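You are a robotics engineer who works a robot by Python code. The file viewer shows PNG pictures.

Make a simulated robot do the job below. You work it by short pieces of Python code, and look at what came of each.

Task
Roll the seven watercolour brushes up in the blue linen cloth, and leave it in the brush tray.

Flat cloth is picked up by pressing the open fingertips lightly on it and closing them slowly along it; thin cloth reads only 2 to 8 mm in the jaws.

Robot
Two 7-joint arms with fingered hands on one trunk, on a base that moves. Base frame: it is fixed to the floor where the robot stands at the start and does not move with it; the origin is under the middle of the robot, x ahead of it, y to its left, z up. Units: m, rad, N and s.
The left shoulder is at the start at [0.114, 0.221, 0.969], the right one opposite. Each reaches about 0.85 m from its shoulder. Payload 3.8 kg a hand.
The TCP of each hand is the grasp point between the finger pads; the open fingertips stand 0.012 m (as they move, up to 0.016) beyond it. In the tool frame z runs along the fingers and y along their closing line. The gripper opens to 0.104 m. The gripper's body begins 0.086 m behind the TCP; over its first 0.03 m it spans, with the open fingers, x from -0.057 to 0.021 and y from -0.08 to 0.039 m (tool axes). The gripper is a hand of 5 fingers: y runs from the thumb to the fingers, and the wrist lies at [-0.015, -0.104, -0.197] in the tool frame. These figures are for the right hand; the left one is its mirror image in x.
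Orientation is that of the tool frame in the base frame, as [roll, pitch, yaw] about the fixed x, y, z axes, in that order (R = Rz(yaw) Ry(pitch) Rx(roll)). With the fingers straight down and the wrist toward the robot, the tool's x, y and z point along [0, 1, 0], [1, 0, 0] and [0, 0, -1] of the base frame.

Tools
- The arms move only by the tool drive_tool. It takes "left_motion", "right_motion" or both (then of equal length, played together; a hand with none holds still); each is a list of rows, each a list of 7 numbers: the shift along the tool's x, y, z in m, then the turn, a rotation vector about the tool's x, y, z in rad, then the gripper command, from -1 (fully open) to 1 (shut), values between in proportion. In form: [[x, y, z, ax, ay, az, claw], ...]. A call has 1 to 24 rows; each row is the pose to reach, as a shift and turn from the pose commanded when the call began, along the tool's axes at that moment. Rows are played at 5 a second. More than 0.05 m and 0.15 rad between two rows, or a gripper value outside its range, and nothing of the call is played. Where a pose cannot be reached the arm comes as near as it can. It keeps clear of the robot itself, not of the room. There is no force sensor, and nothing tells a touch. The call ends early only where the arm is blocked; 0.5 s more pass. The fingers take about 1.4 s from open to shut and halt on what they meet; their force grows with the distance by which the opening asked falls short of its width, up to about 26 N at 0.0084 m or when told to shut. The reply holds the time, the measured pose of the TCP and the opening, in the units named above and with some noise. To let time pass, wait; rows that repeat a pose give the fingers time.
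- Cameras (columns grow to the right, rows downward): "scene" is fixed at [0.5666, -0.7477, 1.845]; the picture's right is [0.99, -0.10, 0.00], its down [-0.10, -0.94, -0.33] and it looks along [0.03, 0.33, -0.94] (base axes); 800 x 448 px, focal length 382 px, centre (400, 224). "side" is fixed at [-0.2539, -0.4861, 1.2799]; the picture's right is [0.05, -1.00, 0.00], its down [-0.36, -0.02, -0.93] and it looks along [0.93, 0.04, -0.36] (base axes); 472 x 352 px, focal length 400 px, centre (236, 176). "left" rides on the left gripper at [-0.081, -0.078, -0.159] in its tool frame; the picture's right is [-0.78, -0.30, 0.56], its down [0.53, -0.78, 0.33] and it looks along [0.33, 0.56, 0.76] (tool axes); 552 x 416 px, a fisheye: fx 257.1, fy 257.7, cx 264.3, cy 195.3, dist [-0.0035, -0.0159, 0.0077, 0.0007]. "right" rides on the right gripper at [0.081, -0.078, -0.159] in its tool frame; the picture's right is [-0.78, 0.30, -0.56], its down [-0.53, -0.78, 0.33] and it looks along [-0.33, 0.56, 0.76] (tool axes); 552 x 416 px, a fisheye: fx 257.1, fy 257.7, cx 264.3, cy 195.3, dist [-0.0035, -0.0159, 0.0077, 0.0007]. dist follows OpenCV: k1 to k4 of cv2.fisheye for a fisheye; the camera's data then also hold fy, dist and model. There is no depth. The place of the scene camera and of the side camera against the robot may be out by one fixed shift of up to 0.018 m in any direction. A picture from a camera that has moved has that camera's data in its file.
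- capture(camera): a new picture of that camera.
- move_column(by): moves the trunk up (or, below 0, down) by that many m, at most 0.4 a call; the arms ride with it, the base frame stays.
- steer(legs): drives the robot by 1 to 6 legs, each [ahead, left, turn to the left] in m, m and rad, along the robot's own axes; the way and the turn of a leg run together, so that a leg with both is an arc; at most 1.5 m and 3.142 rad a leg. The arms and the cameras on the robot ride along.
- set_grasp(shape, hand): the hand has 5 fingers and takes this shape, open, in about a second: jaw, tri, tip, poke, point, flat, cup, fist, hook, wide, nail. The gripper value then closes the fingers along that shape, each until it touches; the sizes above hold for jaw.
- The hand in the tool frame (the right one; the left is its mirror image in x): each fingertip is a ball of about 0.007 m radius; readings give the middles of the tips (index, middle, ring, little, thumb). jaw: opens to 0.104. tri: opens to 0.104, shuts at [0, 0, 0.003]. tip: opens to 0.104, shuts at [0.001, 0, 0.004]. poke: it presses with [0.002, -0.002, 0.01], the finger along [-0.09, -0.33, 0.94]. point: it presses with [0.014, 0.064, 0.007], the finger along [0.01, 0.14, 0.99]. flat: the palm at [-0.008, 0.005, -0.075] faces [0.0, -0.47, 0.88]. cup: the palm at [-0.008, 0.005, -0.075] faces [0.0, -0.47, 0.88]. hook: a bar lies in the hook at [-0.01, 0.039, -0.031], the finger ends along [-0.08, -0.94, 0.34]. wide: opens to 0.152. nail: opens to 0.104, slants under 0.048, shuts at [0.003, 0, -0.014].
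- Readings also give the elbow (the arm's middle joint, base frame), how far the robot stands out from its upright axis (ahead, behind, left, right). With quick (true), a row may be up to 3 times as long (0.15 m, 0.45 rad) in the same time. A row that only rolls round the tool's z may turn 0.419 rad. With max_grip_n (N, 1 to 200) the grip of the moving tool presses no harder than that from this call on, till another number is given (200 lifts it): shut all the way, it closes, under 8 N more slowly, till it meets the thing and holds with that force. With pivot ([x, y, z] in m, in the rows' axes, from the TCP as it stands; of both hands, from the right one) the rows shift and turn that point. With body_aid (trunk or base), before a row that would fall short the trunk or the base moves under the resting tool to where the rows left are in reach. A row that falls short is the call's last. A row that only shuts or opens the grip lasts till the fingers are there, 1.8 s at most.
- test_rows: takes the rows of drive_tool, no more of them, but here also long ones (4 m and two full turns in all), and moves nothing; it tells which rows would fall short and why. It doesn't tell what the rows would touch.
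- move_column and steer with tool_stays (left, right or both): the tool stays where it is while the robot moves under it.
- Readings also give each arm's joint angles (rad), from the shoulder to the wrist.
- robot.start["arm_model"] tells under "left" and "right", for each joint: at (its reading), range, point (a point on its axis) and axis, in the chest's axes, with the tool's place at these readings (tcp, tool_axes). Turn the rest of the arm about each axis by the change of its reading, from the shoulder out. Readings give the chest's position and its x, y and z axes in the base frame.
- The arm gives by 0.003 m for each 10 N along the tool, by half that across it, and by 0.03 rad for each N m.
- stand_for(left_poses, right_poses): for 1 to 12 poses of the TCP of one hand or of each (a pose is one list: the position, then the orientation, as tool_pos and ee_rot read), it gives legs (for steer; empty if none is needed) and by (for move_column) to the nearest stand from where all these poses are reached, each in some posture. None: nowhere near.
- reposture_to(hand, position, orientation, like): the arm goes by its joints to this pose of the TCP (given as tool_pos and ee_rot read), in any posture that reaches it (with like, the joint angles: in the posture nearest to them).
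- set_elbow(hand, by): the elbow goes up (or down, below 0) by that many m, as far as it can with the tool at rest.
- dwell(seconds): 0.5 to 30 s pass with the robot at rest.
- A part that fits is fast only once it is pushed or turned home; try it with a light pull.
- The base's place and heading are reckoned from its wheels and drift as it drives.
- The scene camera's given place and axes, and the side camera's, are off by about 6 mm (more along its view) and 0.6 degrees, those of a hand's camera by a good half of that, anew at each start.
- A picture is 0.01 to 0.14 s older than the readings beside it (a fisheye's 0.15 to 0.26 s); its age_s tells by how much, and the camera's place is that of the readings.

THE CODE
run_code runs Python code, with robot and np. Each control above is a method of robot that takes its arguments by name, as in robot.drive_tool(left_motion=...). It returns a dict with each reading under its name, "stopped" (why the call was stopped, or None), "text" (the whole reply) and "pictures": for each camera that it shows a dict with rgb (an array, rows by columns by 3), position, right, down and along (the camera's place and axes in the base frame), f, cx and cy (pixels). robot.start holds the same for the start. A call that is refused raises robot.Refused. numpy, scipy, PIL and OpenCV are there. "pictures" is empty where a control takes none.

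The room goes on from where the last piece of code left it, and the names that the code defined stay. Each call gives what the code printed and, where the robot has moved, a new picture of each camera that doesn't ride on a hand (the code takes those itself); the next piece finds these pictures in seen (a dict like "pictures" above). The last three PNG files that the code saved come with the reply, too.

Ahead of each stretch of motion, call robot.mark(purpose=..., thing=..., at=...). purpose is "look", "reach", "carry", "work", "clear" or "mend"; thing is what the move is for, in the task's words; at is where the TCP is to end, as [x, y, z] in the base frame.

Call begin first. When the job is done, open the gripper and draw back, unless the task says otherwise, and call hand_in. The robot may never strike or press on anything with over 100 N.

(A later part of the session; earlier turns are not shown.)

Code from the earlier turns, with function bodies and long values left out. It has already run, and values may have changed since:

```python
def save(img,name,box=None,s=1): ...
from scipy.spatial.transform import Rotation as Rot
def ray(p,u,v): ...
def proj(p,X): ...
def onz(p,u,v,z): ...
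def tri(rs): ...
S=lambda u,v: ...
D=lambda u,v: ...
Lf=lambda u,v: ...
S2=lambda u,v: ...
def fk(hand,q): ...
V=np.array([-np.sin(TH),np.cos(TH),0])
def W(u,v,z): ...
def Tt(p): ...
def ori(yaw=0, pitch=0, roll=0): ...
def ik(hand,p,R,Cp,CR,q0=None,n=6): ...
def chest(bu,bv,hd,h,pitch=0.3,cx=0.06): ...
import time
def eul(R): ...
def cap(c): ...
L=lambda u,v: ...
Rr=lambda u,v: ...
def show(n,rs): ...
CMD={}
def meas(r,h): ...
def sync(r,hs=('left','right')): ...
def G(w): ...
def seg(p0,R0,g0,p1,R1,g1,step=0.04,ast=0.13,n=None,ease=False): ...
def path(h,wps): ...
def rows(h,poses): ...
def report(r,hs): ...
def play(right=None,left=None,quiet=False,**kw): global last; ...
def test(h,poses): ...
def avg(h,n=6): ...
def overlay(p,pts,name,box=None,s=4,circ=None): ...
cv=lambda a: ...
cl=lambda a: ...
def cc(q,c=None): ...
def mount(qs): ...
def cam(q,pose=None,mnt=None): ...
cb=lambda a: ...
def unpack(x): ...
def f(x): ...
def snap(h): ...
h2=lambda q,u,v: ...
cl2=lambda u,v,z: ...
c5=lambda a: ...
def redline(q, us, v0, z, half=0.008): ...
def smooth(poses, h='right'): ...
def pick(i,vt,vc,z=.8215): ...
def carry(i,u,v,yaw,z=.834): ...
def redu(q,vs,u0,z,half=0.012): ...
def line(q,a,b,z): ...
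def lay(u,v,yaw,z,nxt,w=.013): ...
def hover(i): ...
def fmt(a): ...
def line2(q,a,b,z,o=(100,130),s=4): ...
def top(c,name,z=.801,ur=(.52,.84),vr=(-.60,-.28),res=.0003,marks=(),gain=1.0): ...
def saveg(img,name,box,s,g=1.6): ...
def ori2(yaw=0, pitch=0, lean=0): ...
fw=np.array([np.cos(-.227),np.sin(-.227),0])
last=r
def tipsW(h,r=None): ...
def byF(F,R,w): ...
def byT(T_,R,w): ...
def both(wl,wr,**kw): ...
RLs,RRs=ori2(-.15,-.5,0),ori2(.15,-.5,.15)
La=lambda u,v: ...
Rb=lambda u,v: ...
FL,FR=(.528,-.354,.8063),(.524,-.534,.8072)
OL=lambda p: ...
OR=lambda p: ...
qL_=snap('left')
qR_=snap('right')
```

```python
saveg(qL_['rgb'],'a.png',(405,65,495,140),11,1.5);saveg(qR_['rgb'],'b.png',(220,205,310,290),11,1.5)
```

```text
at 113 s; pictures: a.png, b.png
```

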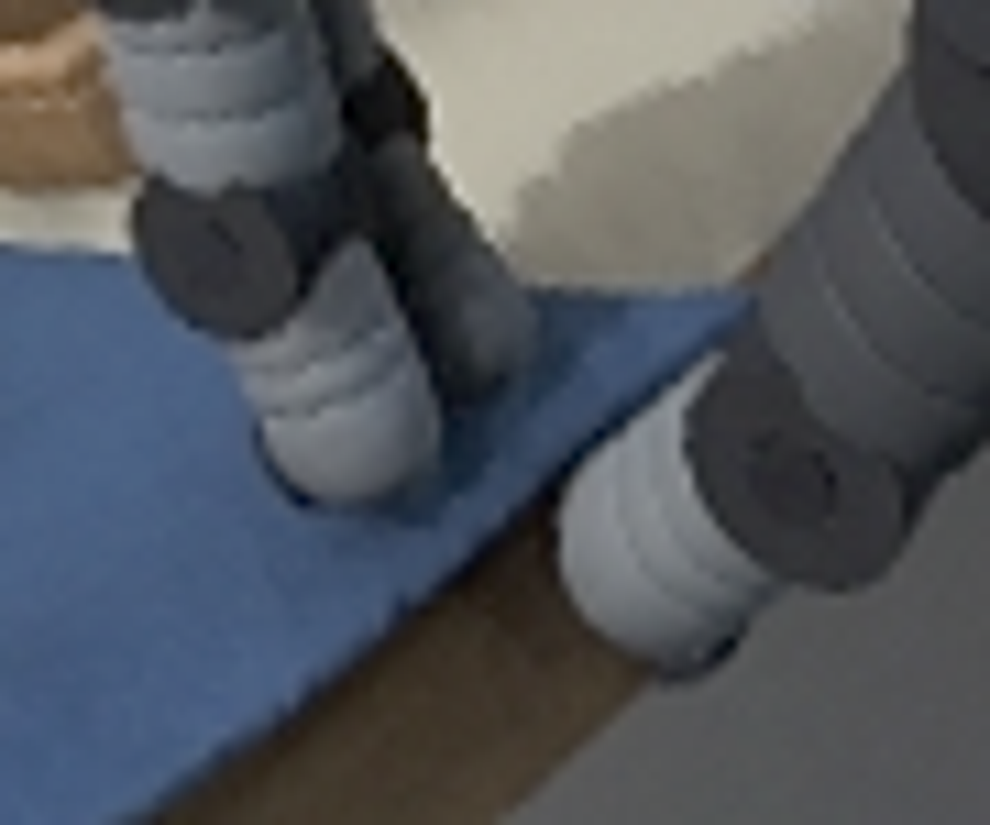

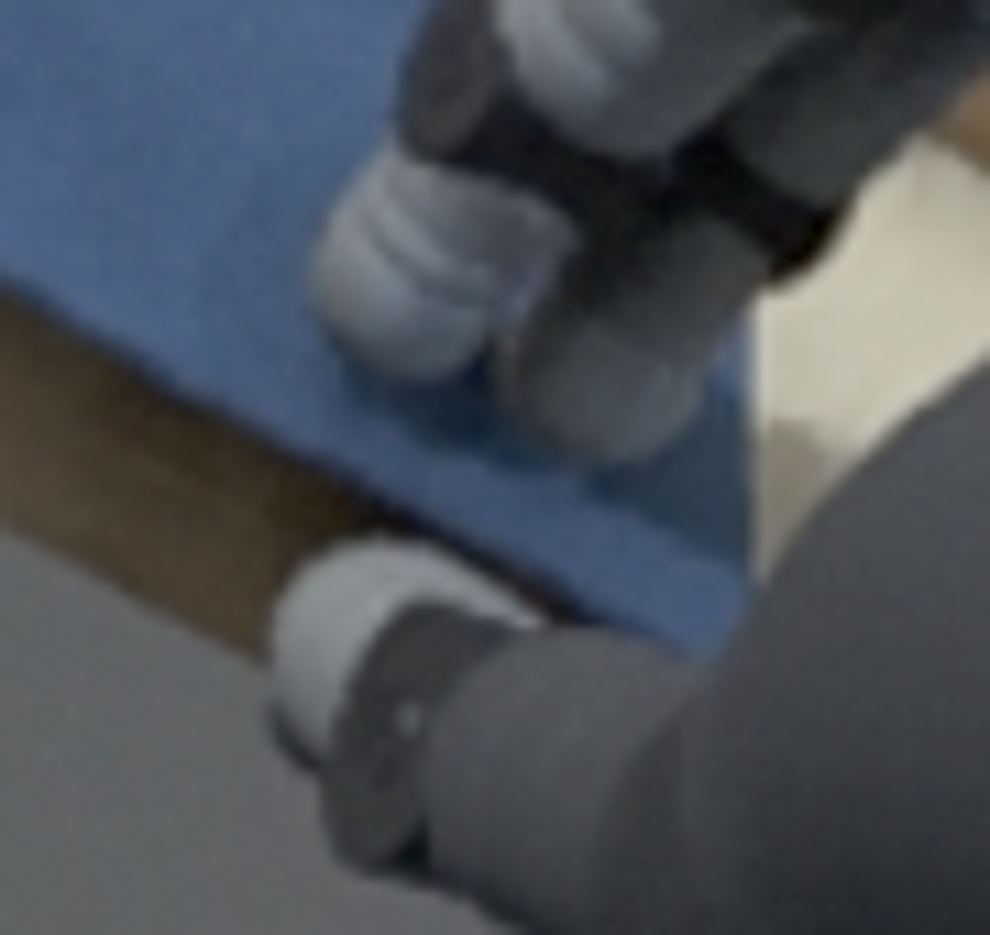

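```python
def up(F,dz,du=0): return (F[0]+du,F[1],F[2]+dz)
wl=[dict(byF(FL,OL(-.48),.009),n=1),dict(byF(FL,OL(-.35),.007),n=1),dict(byF(up(FL,.001),OL(-.23),.003),n=1),dict(byF(up(FL,.002),OL(-.15),.0),n=1),dict(n=1)]
wr=[dict(byF(FR,OR(-.48),.009),n=1),dict(byF(FR,OR(-.35),.007),n=1),dict(byF(up(FR,.001),OR(-.23),.003),n=1),dict(byF(up(FR,.002),OR(-.15),.0),n=1),dict(n=1)]
r=both(wl,wr,max_grip_n=10)
time.sleep(.3)
qL_=snap('left');qR_=snap('right')
saveg(qL_['rgb'],'a.png',(200,20,552,300),3,1.3);saveg(qR_['rgb'],'b.png',(0,40,352,320),3,1.3)
```

```text
right t 116.0 at [ 0.512  -0.5367  0.8123] err [-0.0046 -0.0012  0.0005] rot err [-0.002  0.001 -0.002] w 0.0063 q [1.011, 1.253, -1.389, 2.178, 0.412, -0.745, 1.251] elbow [ 0.18 -0.84  1.09]
left t 116.0 at [ 0.5204 -0.3536  0.8099] err [-0.0002 -0.0007 -0.001 ] rot err [ 0.003 -0.004 -0.002] w 0.0059 q [0.559, 0.382, -0.948, 1.993, -0.031, -1.401, 0.909] elbow [ 0.24 -0.04  0.91]
left tips [[0.5279, -0.3616, 0.8092], [0.53, -0.3451, 0.8099], [0.5166, -0.3529, 0.8093]] [[-0.0075, 0.0081, 0.003], [0.0091, 0.0079, 0.0022], [-0.0006, -0.0042, 0.001]]
right tips [[0.5241, -0.5266, 0.8107], [0.5266, -0.5426, 0.8091], [0.5127, -0.535, 0.8112]] [[0.0074, 0.0082, 0.0035], [-0.0088, 0.0085, 0.0027], [0.001, -0.0039, 0.0002]]
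at 116 s; pictures: scene, side, a.png, b.png
```

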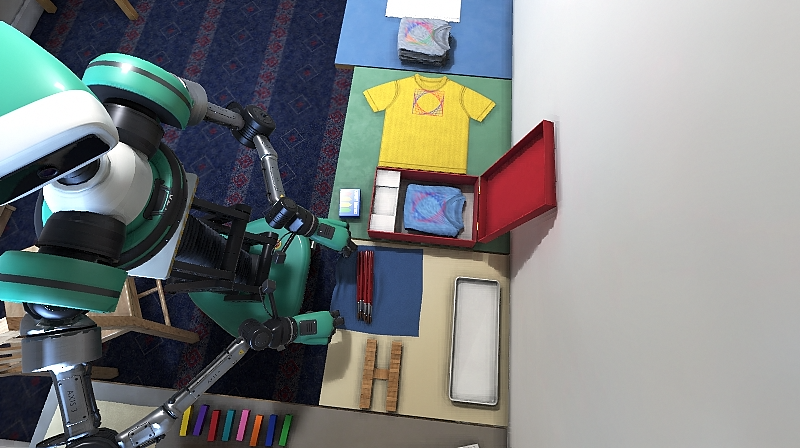

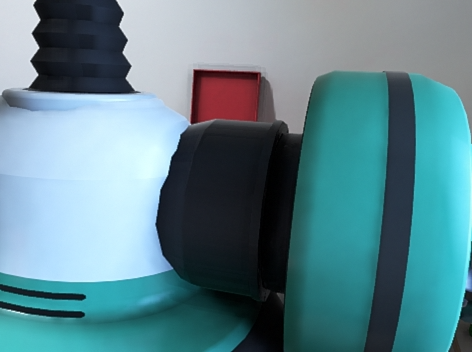

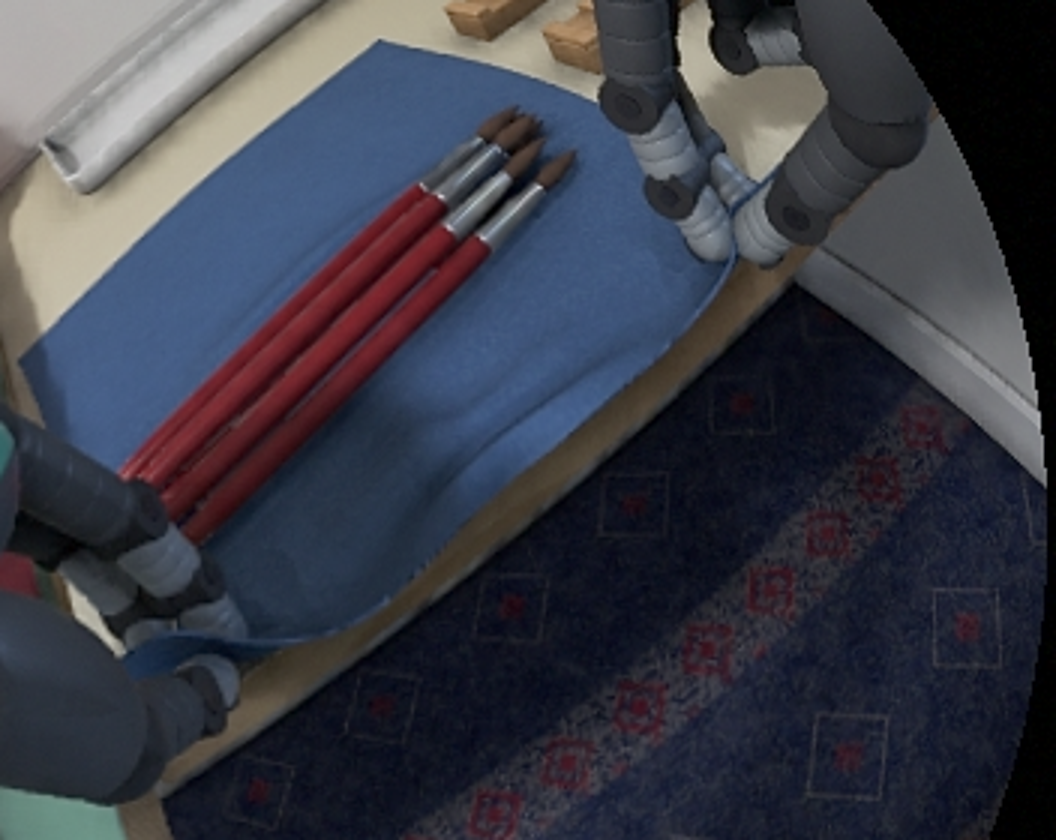

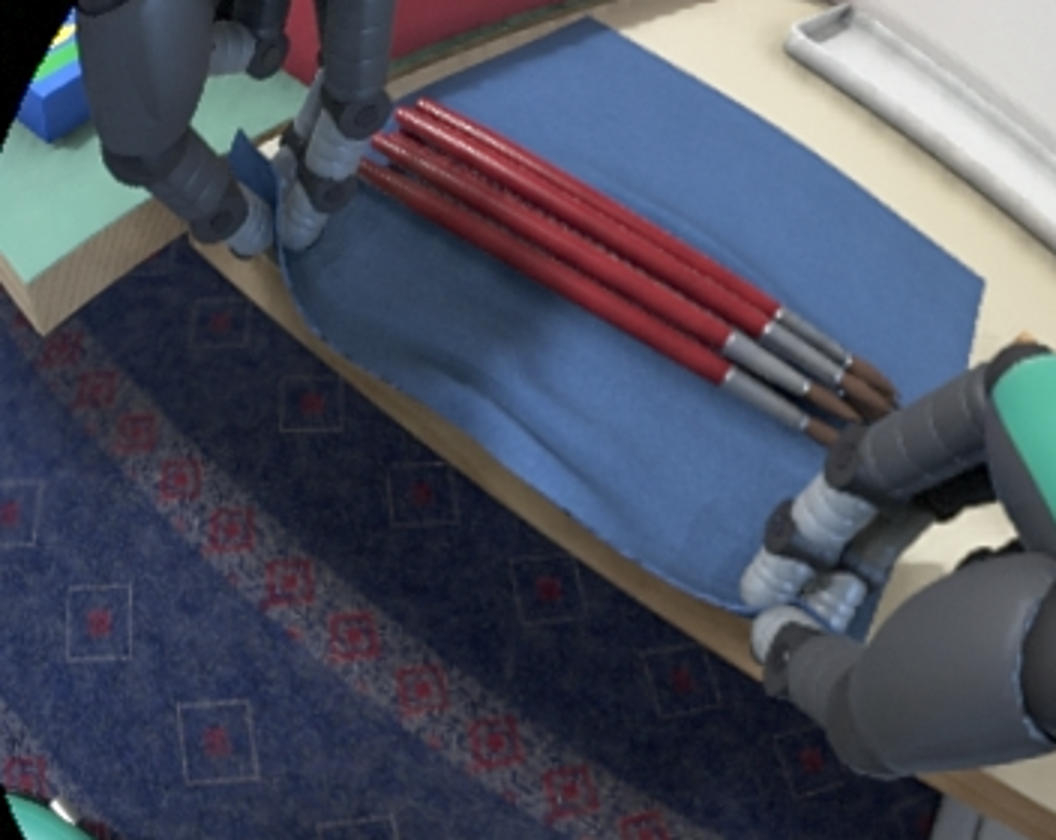

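```python
print(fmt(redu(qR_,[-.375,-.40,-.44,-.47],.585,.8055,.03)))
robot.mark(purpose='work',thing='fold the blue linen cloth over the brushes',at=list(W(.62,-.535,.83)))
def wp(h,u,v,z,p,ln=None,n=1,**k):
    R=ori2(-.15,p,0) if h=='L' else ori2(.15,p,.15 if ln is None else ln)
    return dict(p=W(u,v,z),R=R,n=n,**k)
wl=[wp('L',.524,-.354,.820,-.12),wp('L',.533,-.354,.832,-.06),wp('L',.547,-.354,.843,0.02),wp('L',.565,-.354,.848,.1),wp('L',.582,-.354,.845,.16),wp('L',.586,-.354,.844,.17)]
wr=[wp('R',.520,-.535,.825,-.12,.17),wp('R',.532,-.535,.842,-.06,.19),wp('R',.552,-.535,.856,0.02,.22),wp('R',.577,-.535,.863,.1,.25),wp('R',.600,-.535,.859,.16,.27),wp('R',.605,-.535,.857,.17,.27)]
r=both(wl,wr)
time.sleep(.3)
qL_=snap('left');qR_=snap('right')
saveg(qL_['rgb'],'a.png',(200,20,552,340),3,1.3);saveg(qR_['rgb'],'b.png',(0,40,352,360),3,1.3)
```

```text
[[(0.5668, 0.5776), (0.5796, 0.587), (0.589, 0.6042), (0.6072, 0.6144)], [(0.5692, 0.615)], [(0.5738, 0.615)], [(0.5774, 0.615)]]
right t 117.9 at [ 0.6018 -0.537   0.8584] err [-0.0032 -0.002   0.0014] rot err [ 0.003  0.002 -0.004] w 0.0037 q [1.29, 0.953, -1.316, 1.641, 1.325, -0.962, 0.56] elbow [ 0.27 -0.79  1.09]
left t 117.9 at [ 0.5868 -0.3546  0.8447] err [ 0.0008 -0.0006  0.0007] rot err [0.001 0.002 0.   ] w 0.0059 q [0.899, 0.216, -0.857, 1.588, 0.403, -1.578, 0.721] elbow [ 0.32 -0.09  0.96]
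left tips [[0.5923, -0.3625, 0.8397], [0.5947, -0.3461, 0.8405], [0.5817, -0.3539, 0.8437]] [[-0.0075, 0.0081, 0.003], [0.0091, 0.0079, 0.0022], [-0.0006, -0.0042, 0.001]]
right tips [[0.6099, -0.5252, 0.8559], [0.612, -0.5417, 0.8506], [0.6023, -0.535, 0.8569]] [[0.0084, 0.0068, 0.0023], [-0.0091, 0.0065, 0.0031], [0.0004, -0.0026, 0.0007]]
at 118 s; pictures: scene, side, a.png, b.png
```

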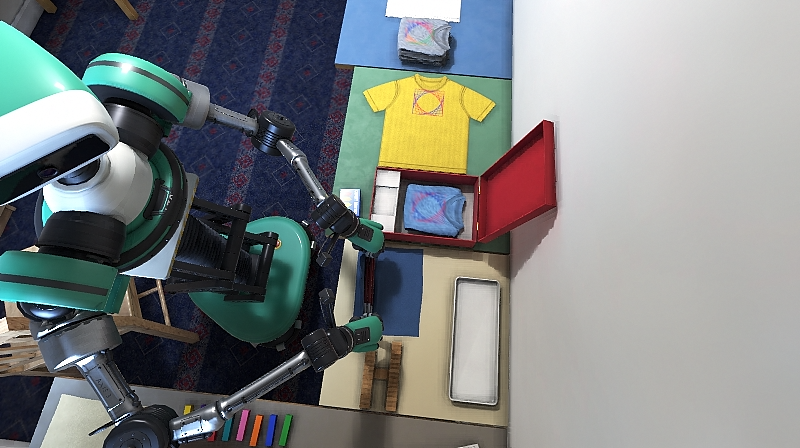

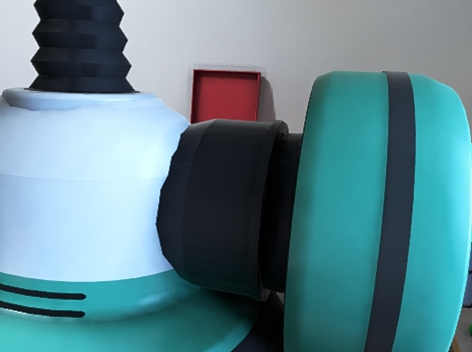

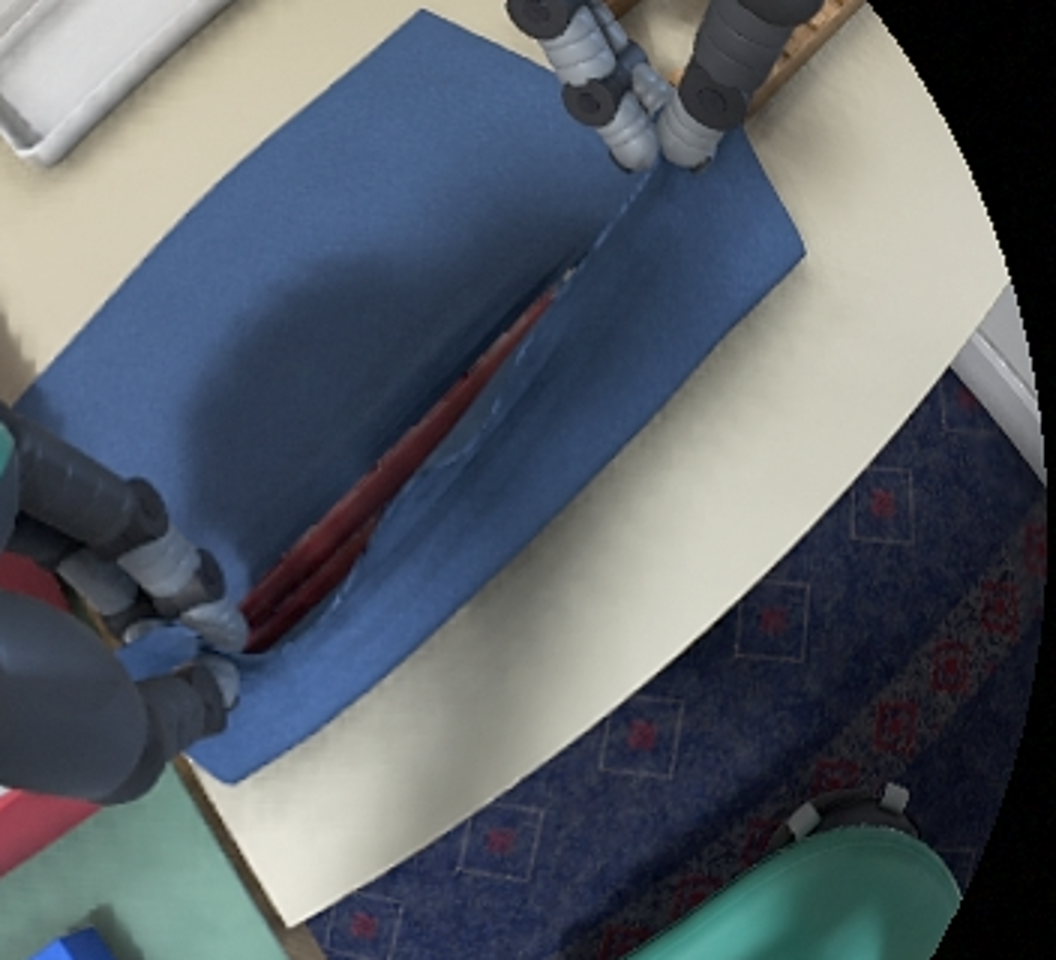

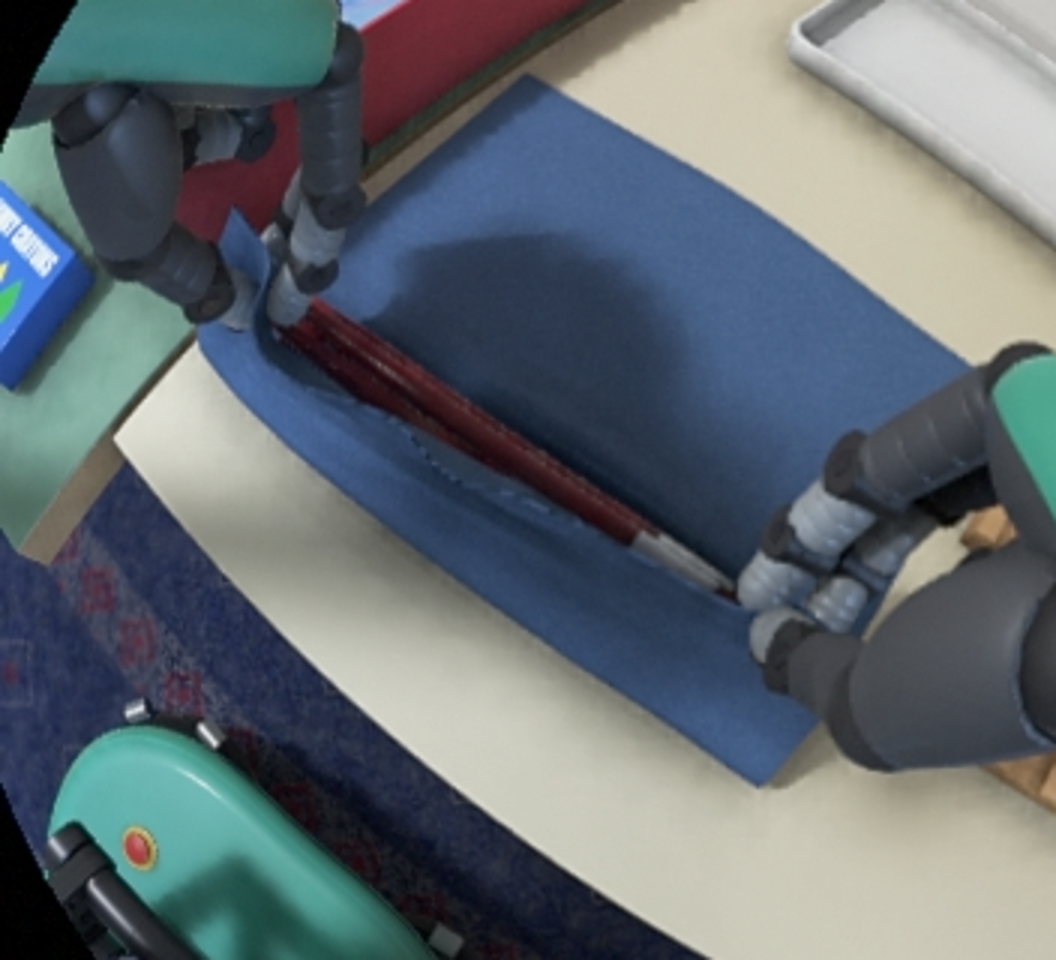

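```python
wl=[wp('L',.599,-.354,.839,.21),wp('L',.610,-.354,.834,.25),wp('L',.619,-.354,.831,.29),wp('L',.621,-.354,.830,.30)]
wr=[wp('R',.621,-.535,.848,.21,.28),wp('R',.633,-.535,.838,.25,.28),wp('R',.641,-.535,.830,.29,.28),wp('R',.642,-.535,.828,.30,.28)]
r=both(wl,wr)
time.sleep(.3)
qL_=snap('left');qR_=snap('right')
saveg(qL_['rgb'],'a.png',(200,20,552,340),3,1.3);saveg(qR_['rgb'],'b.png',(0,40,352,360),3,1.3)
top(cap('scene'),'c.png',ur=(.52,.78),vr=(-.58,-.30),res=.0004,gain=1.4)
```

```text
right t 123.4 at [ 0.6387 -0.5361  0.8289] err [-0.0033 -0.0011  0.0009] rot err [-0.003 -0.002  0.001] w 0.0035 q [1.307, 0.738, -1.312, 1.281, 1.443, -1.056, 0.353] elbow [ 0.31 -0.74  1.07]
left t 123.4 at [ 0.6217 -0.3547  0.8301] err [ 0.0007 -0.0007  0.0001] rot err [ 0.002  0.002 -0.001] w 0.0059 q [1.012, 0.103, -0.827, 1.255, 0.487, -1.548, 0.6] elbow [ 0.34 -0.12  0.99]
left tips [[0.6267, -0.3624, 0.8247], [0.6292, -0.346, 0.8256], [0.6167, -0.3539, 0.8303]] [[-0.0075, 0.0081, 0.003], [0.0091, 0.0079, 0.0022], [-0.0006, -0.0042, 0.001]]
right tips [[0.6464, -0.525, 0.8263], [0.6483, -0.5415, 0.8208], [0.6393, -0.535, 0.8282]] [[0.0084, 0.0068, 0.0023], [-0.0091, 0.0065, 0.0031], [0.0004, -0.0026, 0.0007]]
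at 125 s; pictures: scene, side, a.png, b.png, c.png
```

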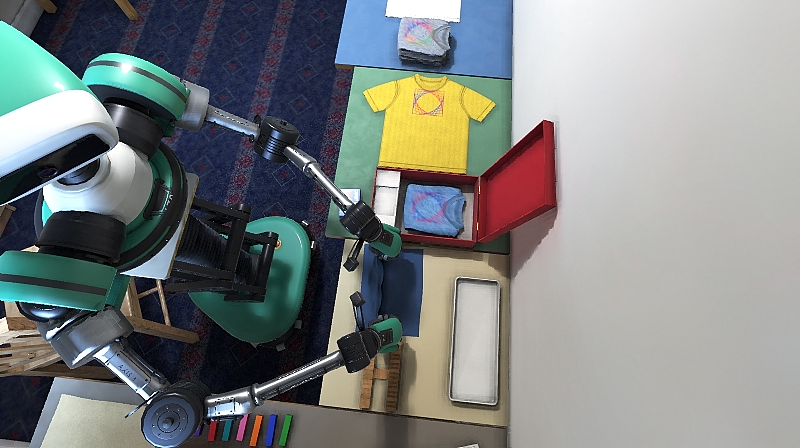

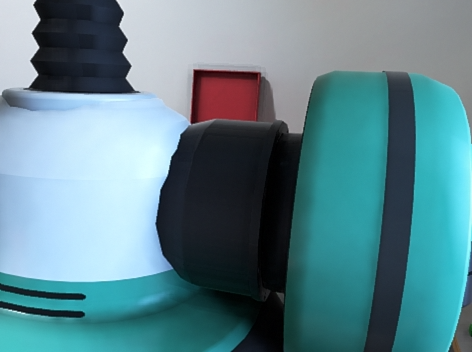

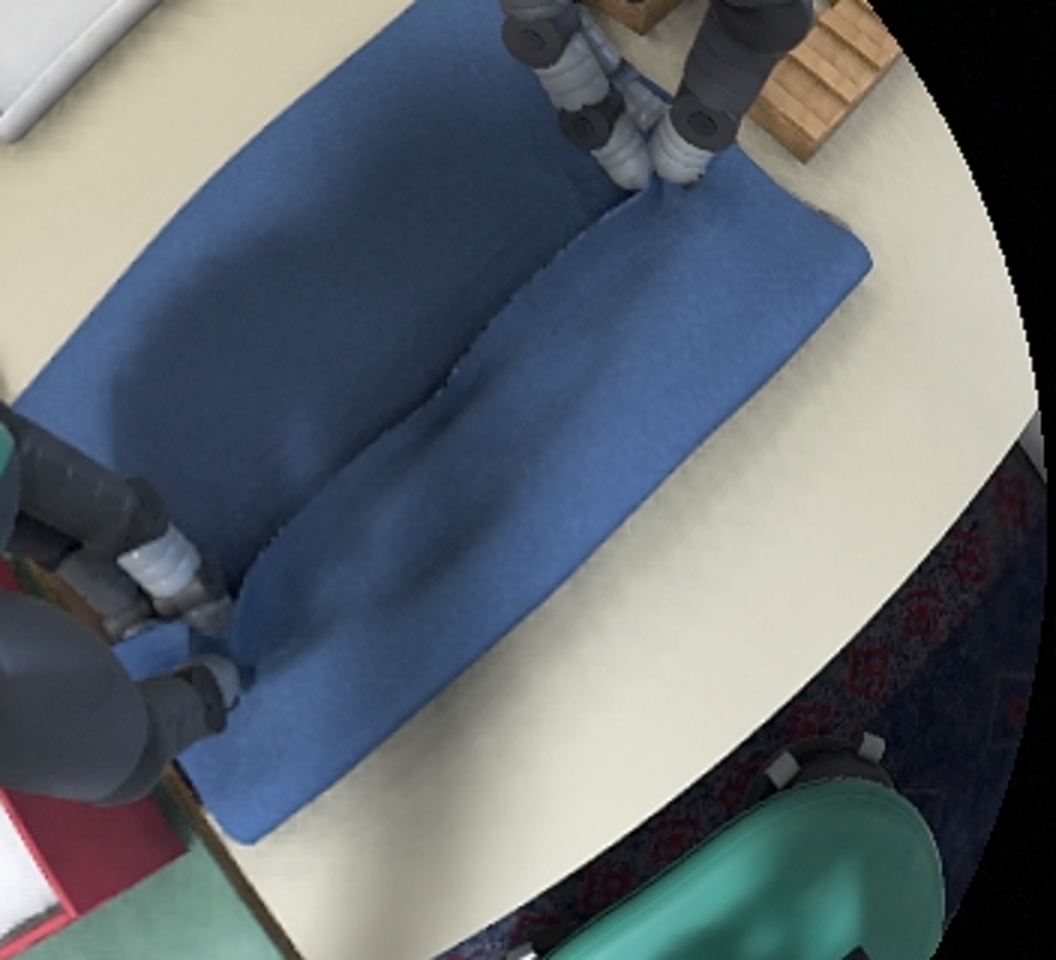

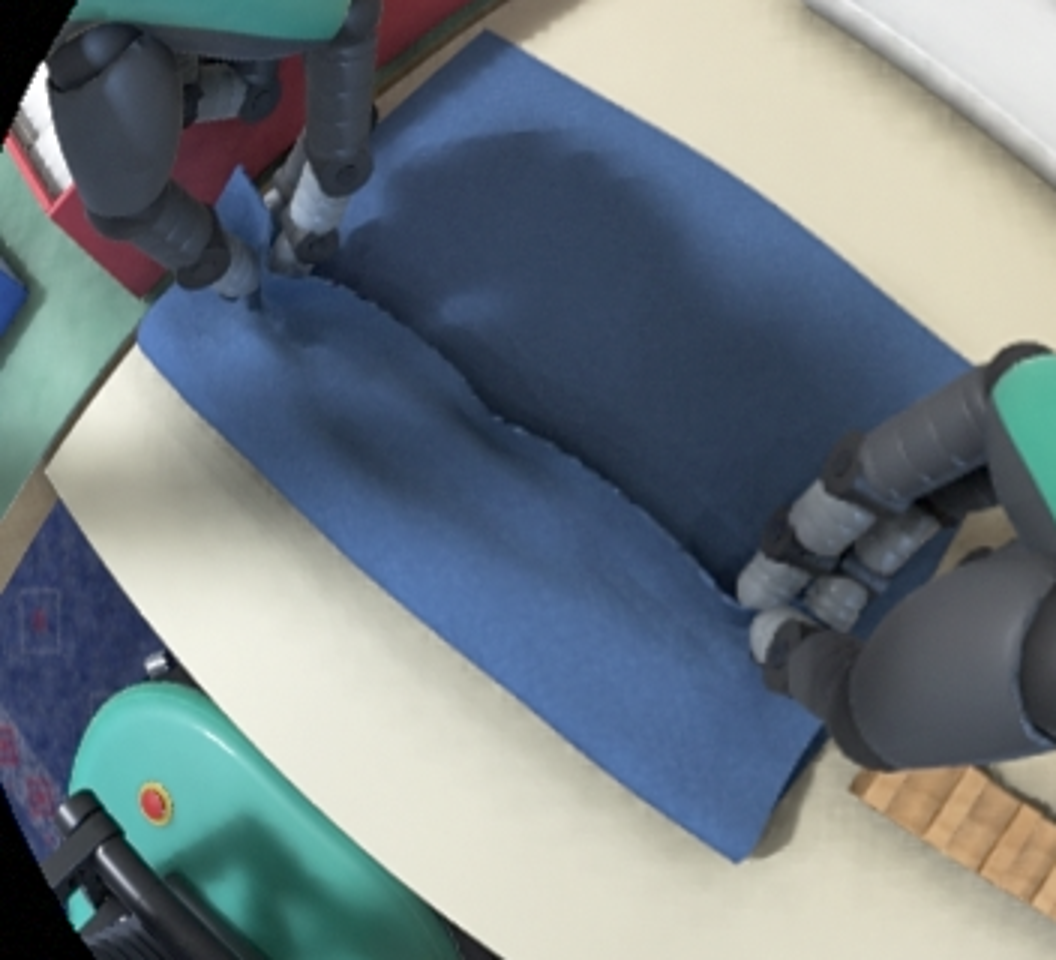

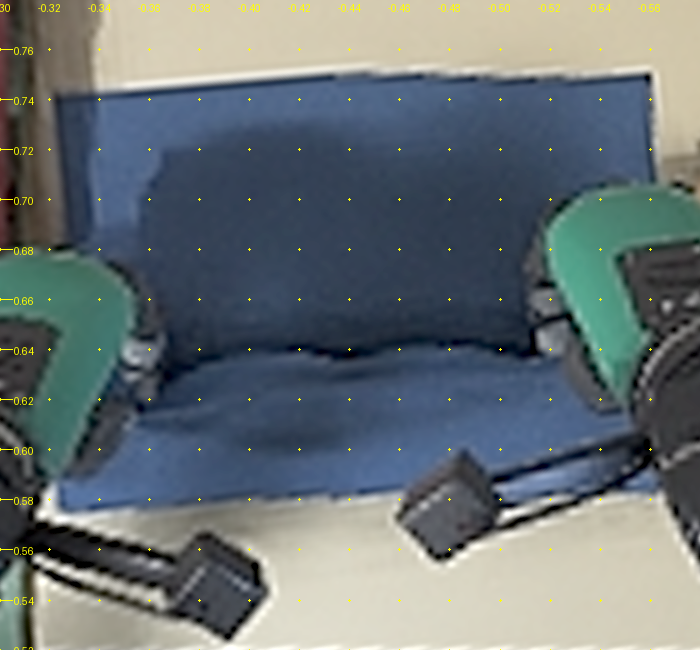

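```python
wl=[wp('L',.631,-.354,.827,.3),wp('L',.639,-.354,.822,.3),wp('L',.643,-.354,.816,.3),wp('L',.643,-.354,.814,.3)]
wr=[wp('R',.648,-.535,.825,.3,.28),wp('R',.653,-.535,.821,.3,.28),wp('R',.655,-.535,.817,.3,.28),wp('R',.655,-.535,.816,.3,.28)]
r=both(wl,wr)
time.sleep(.3)
qL_=snap('left');qR_=snap('right')
saveg(qL_['rgb'],'a.png',(200,20,552,340),3,1.3);saveg(qR_['rgb'],'b.png',(0,40,352,360),3,1.3)
top(cap('scene'),'c.png',ur=(.52,.78),vr=(-.58,-.30),res=.0004,gain=1.4)
```

```text
right t 129.7 at [ 0.6518 -0.5355  0.8161] err [-0.0032 -0.0005  0.0001] rot err [-0.004 -0.003  0.001] w 0.0035 q [1.299, 0.684, -1.309, 1.183, 1.45, -1.042, 0.3] elbow [ 0.32 -0.73  1.07]
left t 129.7 at [ 0.6435 -0.3535  0.8137] err [ 0.0005  0.0005 -0.0003] rot err [ 0.002  0.002 -0.001] w 0.0059 q [1.051, 0.059, -0.826, 1.1, 0.485, -1.464, 0.552] elbow [ 0.34 -0.14  1.  ]
left tips [[0.6487, -0.3624, 0.8087], [0.6512, -0.346, 0.8096], [0.6387, -0.3539, 0.8143]] [[-0.0075, 0.0081, 0.003], [0.0091, 0.0079, 0.0022], [-0.0006, -0.0042, 0.001]]
right tips [[0.6594, -0.525, 0.8143], [0.6613, -0.5415, 0.8088], [0.6523, -0.535, 0.8162]] [[0.0084, 0.0068, 0.0023], [-0.0091, 0.0065, 0.0031], [0.0004, -0.0026, 0.0007]]
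at 131 s; pictures: scene, side, a.png, b.png, c.png
```

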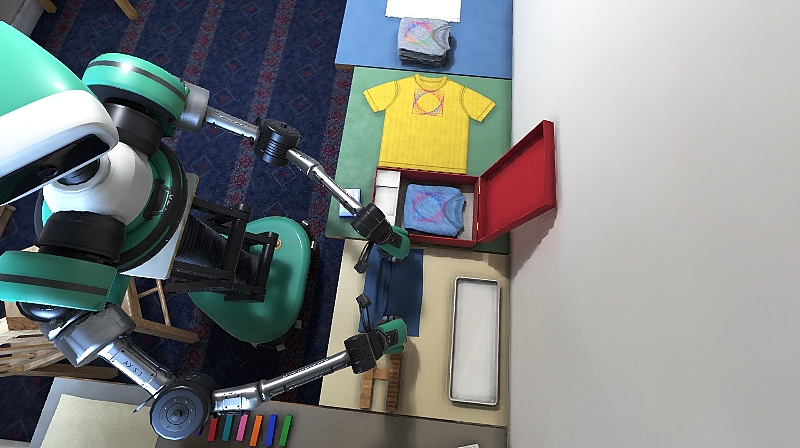

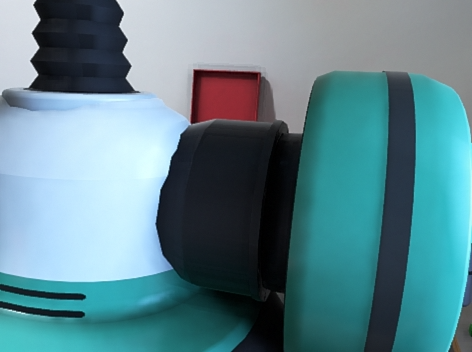

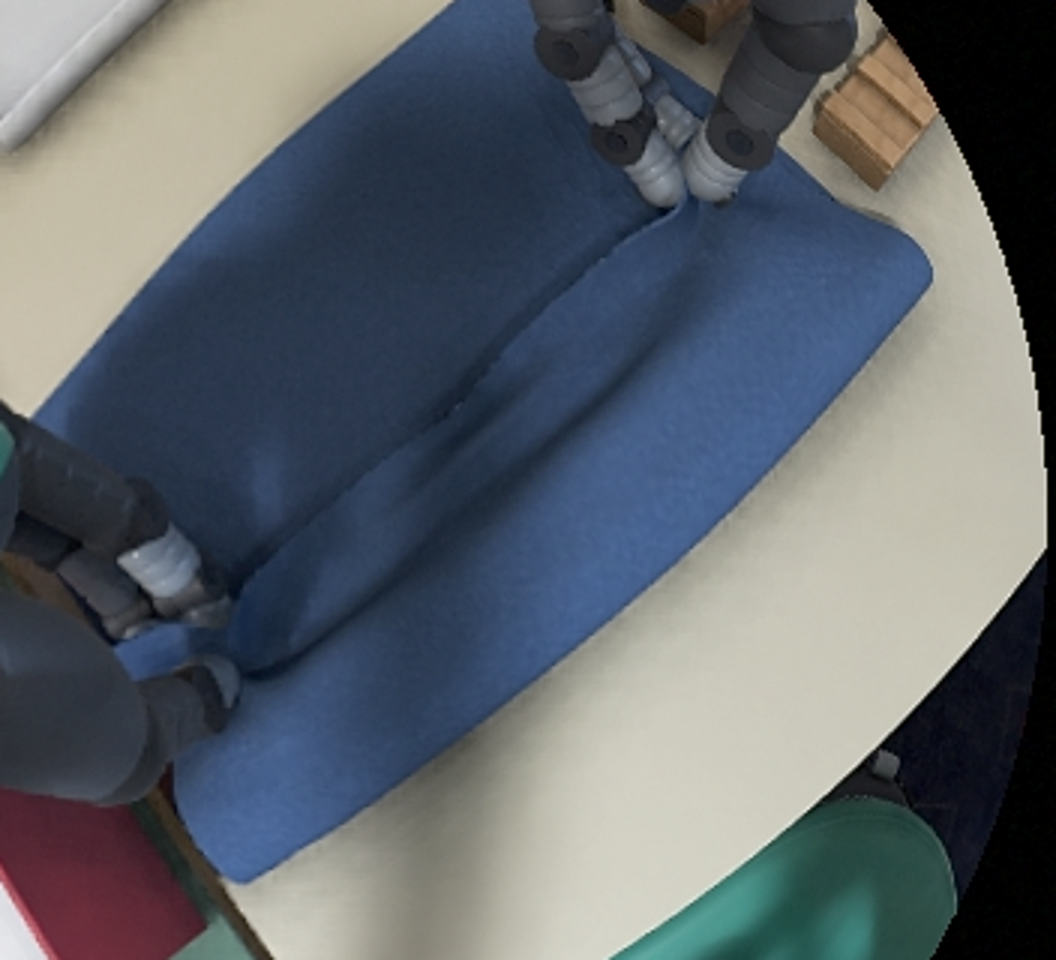

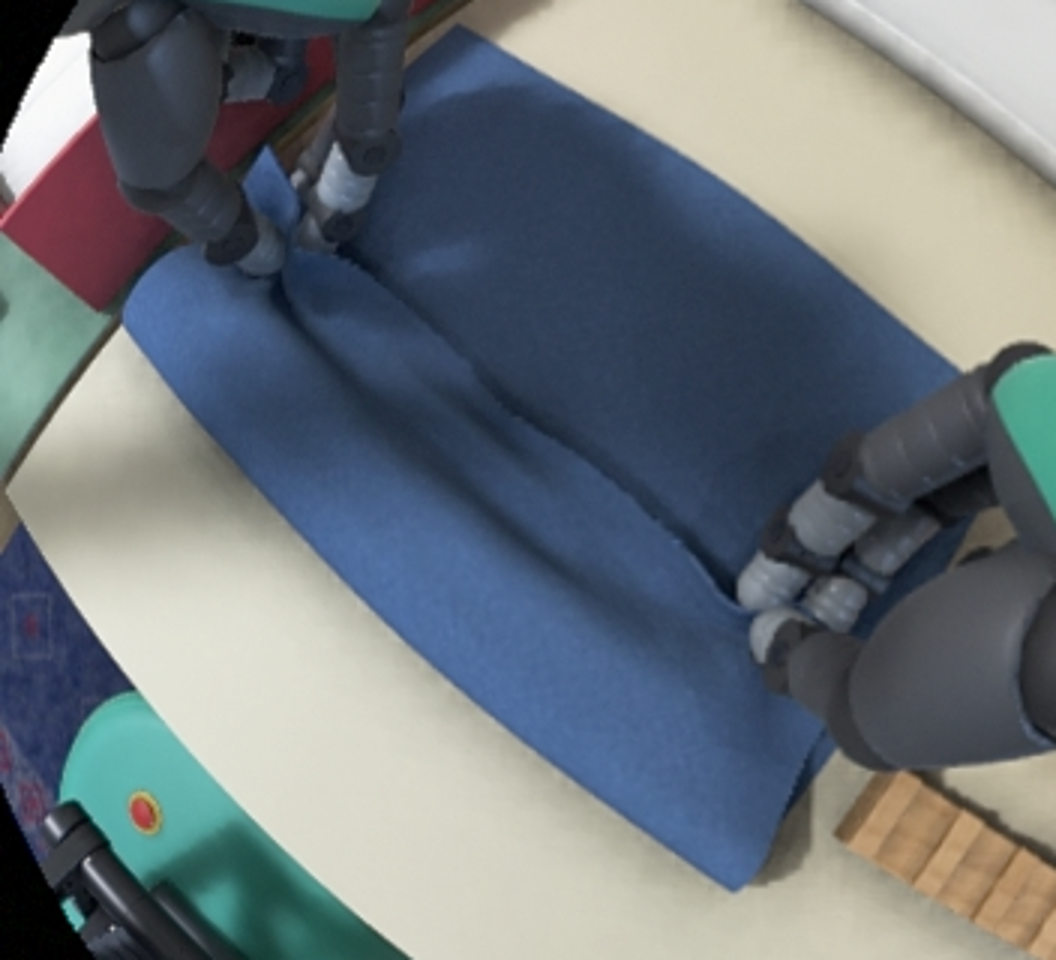

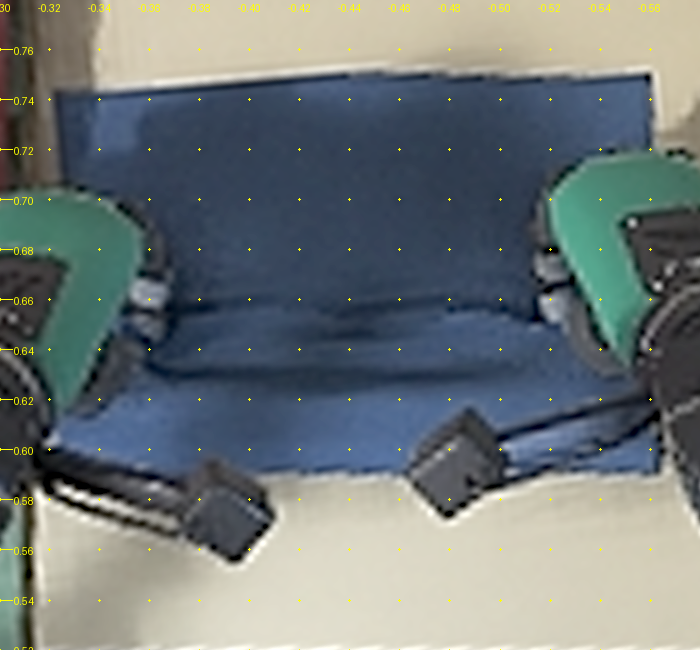

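```python
def oriP(pitch,lean,yaw=0):
    # lean about the forward axis first, then pitch about the roll's own axis (so the hand turns rigidly with the roll)
    return Rot.from_rotvec(V*pitch).as_matrix()@ori2(yaw,0,lean)
print(Tt(oriP(.5,0)[:,2]),Tt(ori(0,.5)[:,2]))
Cp=np.array(last['chest position']);CR=np.array(last['chest axes']).T
for fwd in (0.13,0.17):
  C2=Cp+fwd*fw;print('fwd',fwd)
  for h,v,ln in (('left',-.385,-.33),('right',-.50,.33)):
    for nm,u,pt in [('grip',.612,-.15),('turn',.635,.9),('turn far',.72,.9),('tray',.895,0)]:
        p=W(u,v-(.1 if nm=='tray' else 0),.815);R=oriP(pt,ln)
        o=ik(h,p,R,C2,CR,last[h+'_joint angles'],1)[0];print(' ',h,nm,round(o[1],3),np.round(o[2],2),Tt(o[3]),round(o[4],2),'cam',Tt(p+R@np.array([.081*(1 if h=='right' else -1),-.078,-.159])))
```

```text
[-0.4794  0.     -0.8776] [-0.4794 -0.     -0.8776]
fwd 0.13
  left grip 0.002 [ 0.39  0.42 -0.91  2.12 -0.07 -1.25  1.17] [ 0.3212 -0.0313  0.8966] 0.4 cam [ 0.5085 -0.4101  0.978 ]
  left turn 0.001 [ 1.34  0.35 -1.48  1.27  1.6  -1.36  1.12] [ 0.4996 -0.0611  1.062 ] 0.64 cam [ 0.7249 -0.4101  0.9859]
  left turn far 0.01 [ 1.39  0.01 -1.37  0.55  1.58 -1.46  0.74] [ 0.5097 -0.1598  1.0737] 0.41 cam [ 0.8099 -0.4101  0.9859]
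  left tray 1.936 [ 1.36 -0.33 -1.18  0.2   0.83 -0.6   0.78] [ 0.4839 -0.2536  1.0805] 0.07 cam [ 0.817  -0.5101  0.9917]
  right grip 0.003 [ 0.29  1.1  -0.71  2.27  0.31 -0.83  1.24] [ 0.2634 -0.8222  1.0149] 0.24 cam [ 0.5085 -0.4749  0.978 ]
  right turn 0.001 [ 1.34  0.74 -1.47  1.4   1.68 -1.41  0.82] [ 0.4395 -0.7494  1.0777] 0.6 cam [ 0.7249 -0.4749  0.9859]
  right turn far 0.002 [ 1.38  0.41 -1.42  0.8   1.67 -1.51  0.56] [ 0.487  -0.6654  1.0764] 0.5 cam [ 0.8099 -0.4749  0.9859]
  right tray 0.001 [ 1.16  0.45 -0.81  0.72  1.17 -0.84  0.08] [ 0.4636 -0.6825  1.0361] 0.69 cam [ 0.817  -0.5749  0.9917]
fwd 0.17
  left grip 0.003 [ 0.23  0.4  -0.88  2.22 -0.19 -1.28  1.12] [ 0.3186 -0.037   0.8839] 0.29 cam [ 0.5085 -0.4101  0.978 ]
  left turn 0.001 [ 1.33  0.44 -1.5   1.48  1.57 -1.33  1.24] [ 0.531  -0.0365  1.0593] 0.67 cam [ 0.7249 -0.4101  0.9859]
  left turn far 0.002 [ 1.36  0.22 -1.45  0.97  1.62 -1.41  0.96] [ 0.5475 -0.0999  1.0656] 0.6 cam [ 0.8099 -0.4101  0.9859]
  left tray 0.011 [ 1.34 -0.16 -1.37  0.57  0.83 -0.74  1.03] [ 0.5364 -0.2082  1.0631] 0.24 cam [ 0.817  -0.5101  0.9917]
  right grip 0.005 [ 0.11  1.17 -0.63  2.39  0.2  -0.83  1.33] [ 0.2788 -0.8329  1.0283] 0.12 cam [ 0.5085 -0.4749  0.978 ]
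  right turn 0.001 [ 1.3   0.85 -1.46  1.6   1.65 -1.38  0.91] [ 0.457  -0.7744  1.0779] 0.63 cam [ 0.7249 -0.4749  0.9859]
  right turn far 0.002 [ 1.37  0.59 -1.46  1.13  1.69 -1.45  0.7 ] [ 0.5049 -0.7135  1.0769] 0.55 cam [ 0.8099 -0.4749  0.9859]
  right tray 0.001 [ 1.03  0.63 -0.85  1.07  1.13 -0.85  0.29] [ 0.4662 -0.7297  1.0205] 1.04 cam [ 0.817  -0.5749  0.9917]
at 131 s; pictures: none, as the robot has not moved
```

```python
robot.mark(purpose='reach',thing='bundle of brushes in the cloth',at=list(CMD['right'][0]))
r=robot.steer(legs=[[0.16,0,0]],tool_stays='both');last=r;print(r['stopped'],r['robot x, y, heading'],r['stands out']);report(r,['left','right'])
time.sleep(.3)
qL_=snap('left');qR_=snap('right')
saveg(qL_['rgb'],'a.png',(200,20,552,340),3,1.3);saveg(qR_['rgb'],'b.png',(0,40,352,360),3,1.3)
top(cap('scene'),'c.png',ur=(.52,.78),vr=(-.58,-.30),res=.0004,gain=1.4)
```

```text
None [0.1331, -0.3862, -0.229] [0.518, 0.385, 0.359, 0.545]
left t 135.2 at [ 0.6433 -0.3548  0.8131] err [ 0.0003 -0.0008 -0.0009] rot err [-0.     0.002  0.002] w 0.006 q [0.717, 0.291, -0.895, 1.859, 0.405, -1.74, 0.833] elbow [ 0.44 -0.07  0.93]
right t 135.2 at [ 0.6515 -0.5383  0.8158] err [-0.0035 -0.0033 -0.0002] rot err [ 0.001 -0.001  0.005] w 0.0034 q [1.199, 1.147, -1.395, 1.957, 1.276, -0.949, 0.7] elbow [ 0.38 -0.83  1.09]
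at 137 s; pictures: scene, side, a.png, b.png, c.png
```

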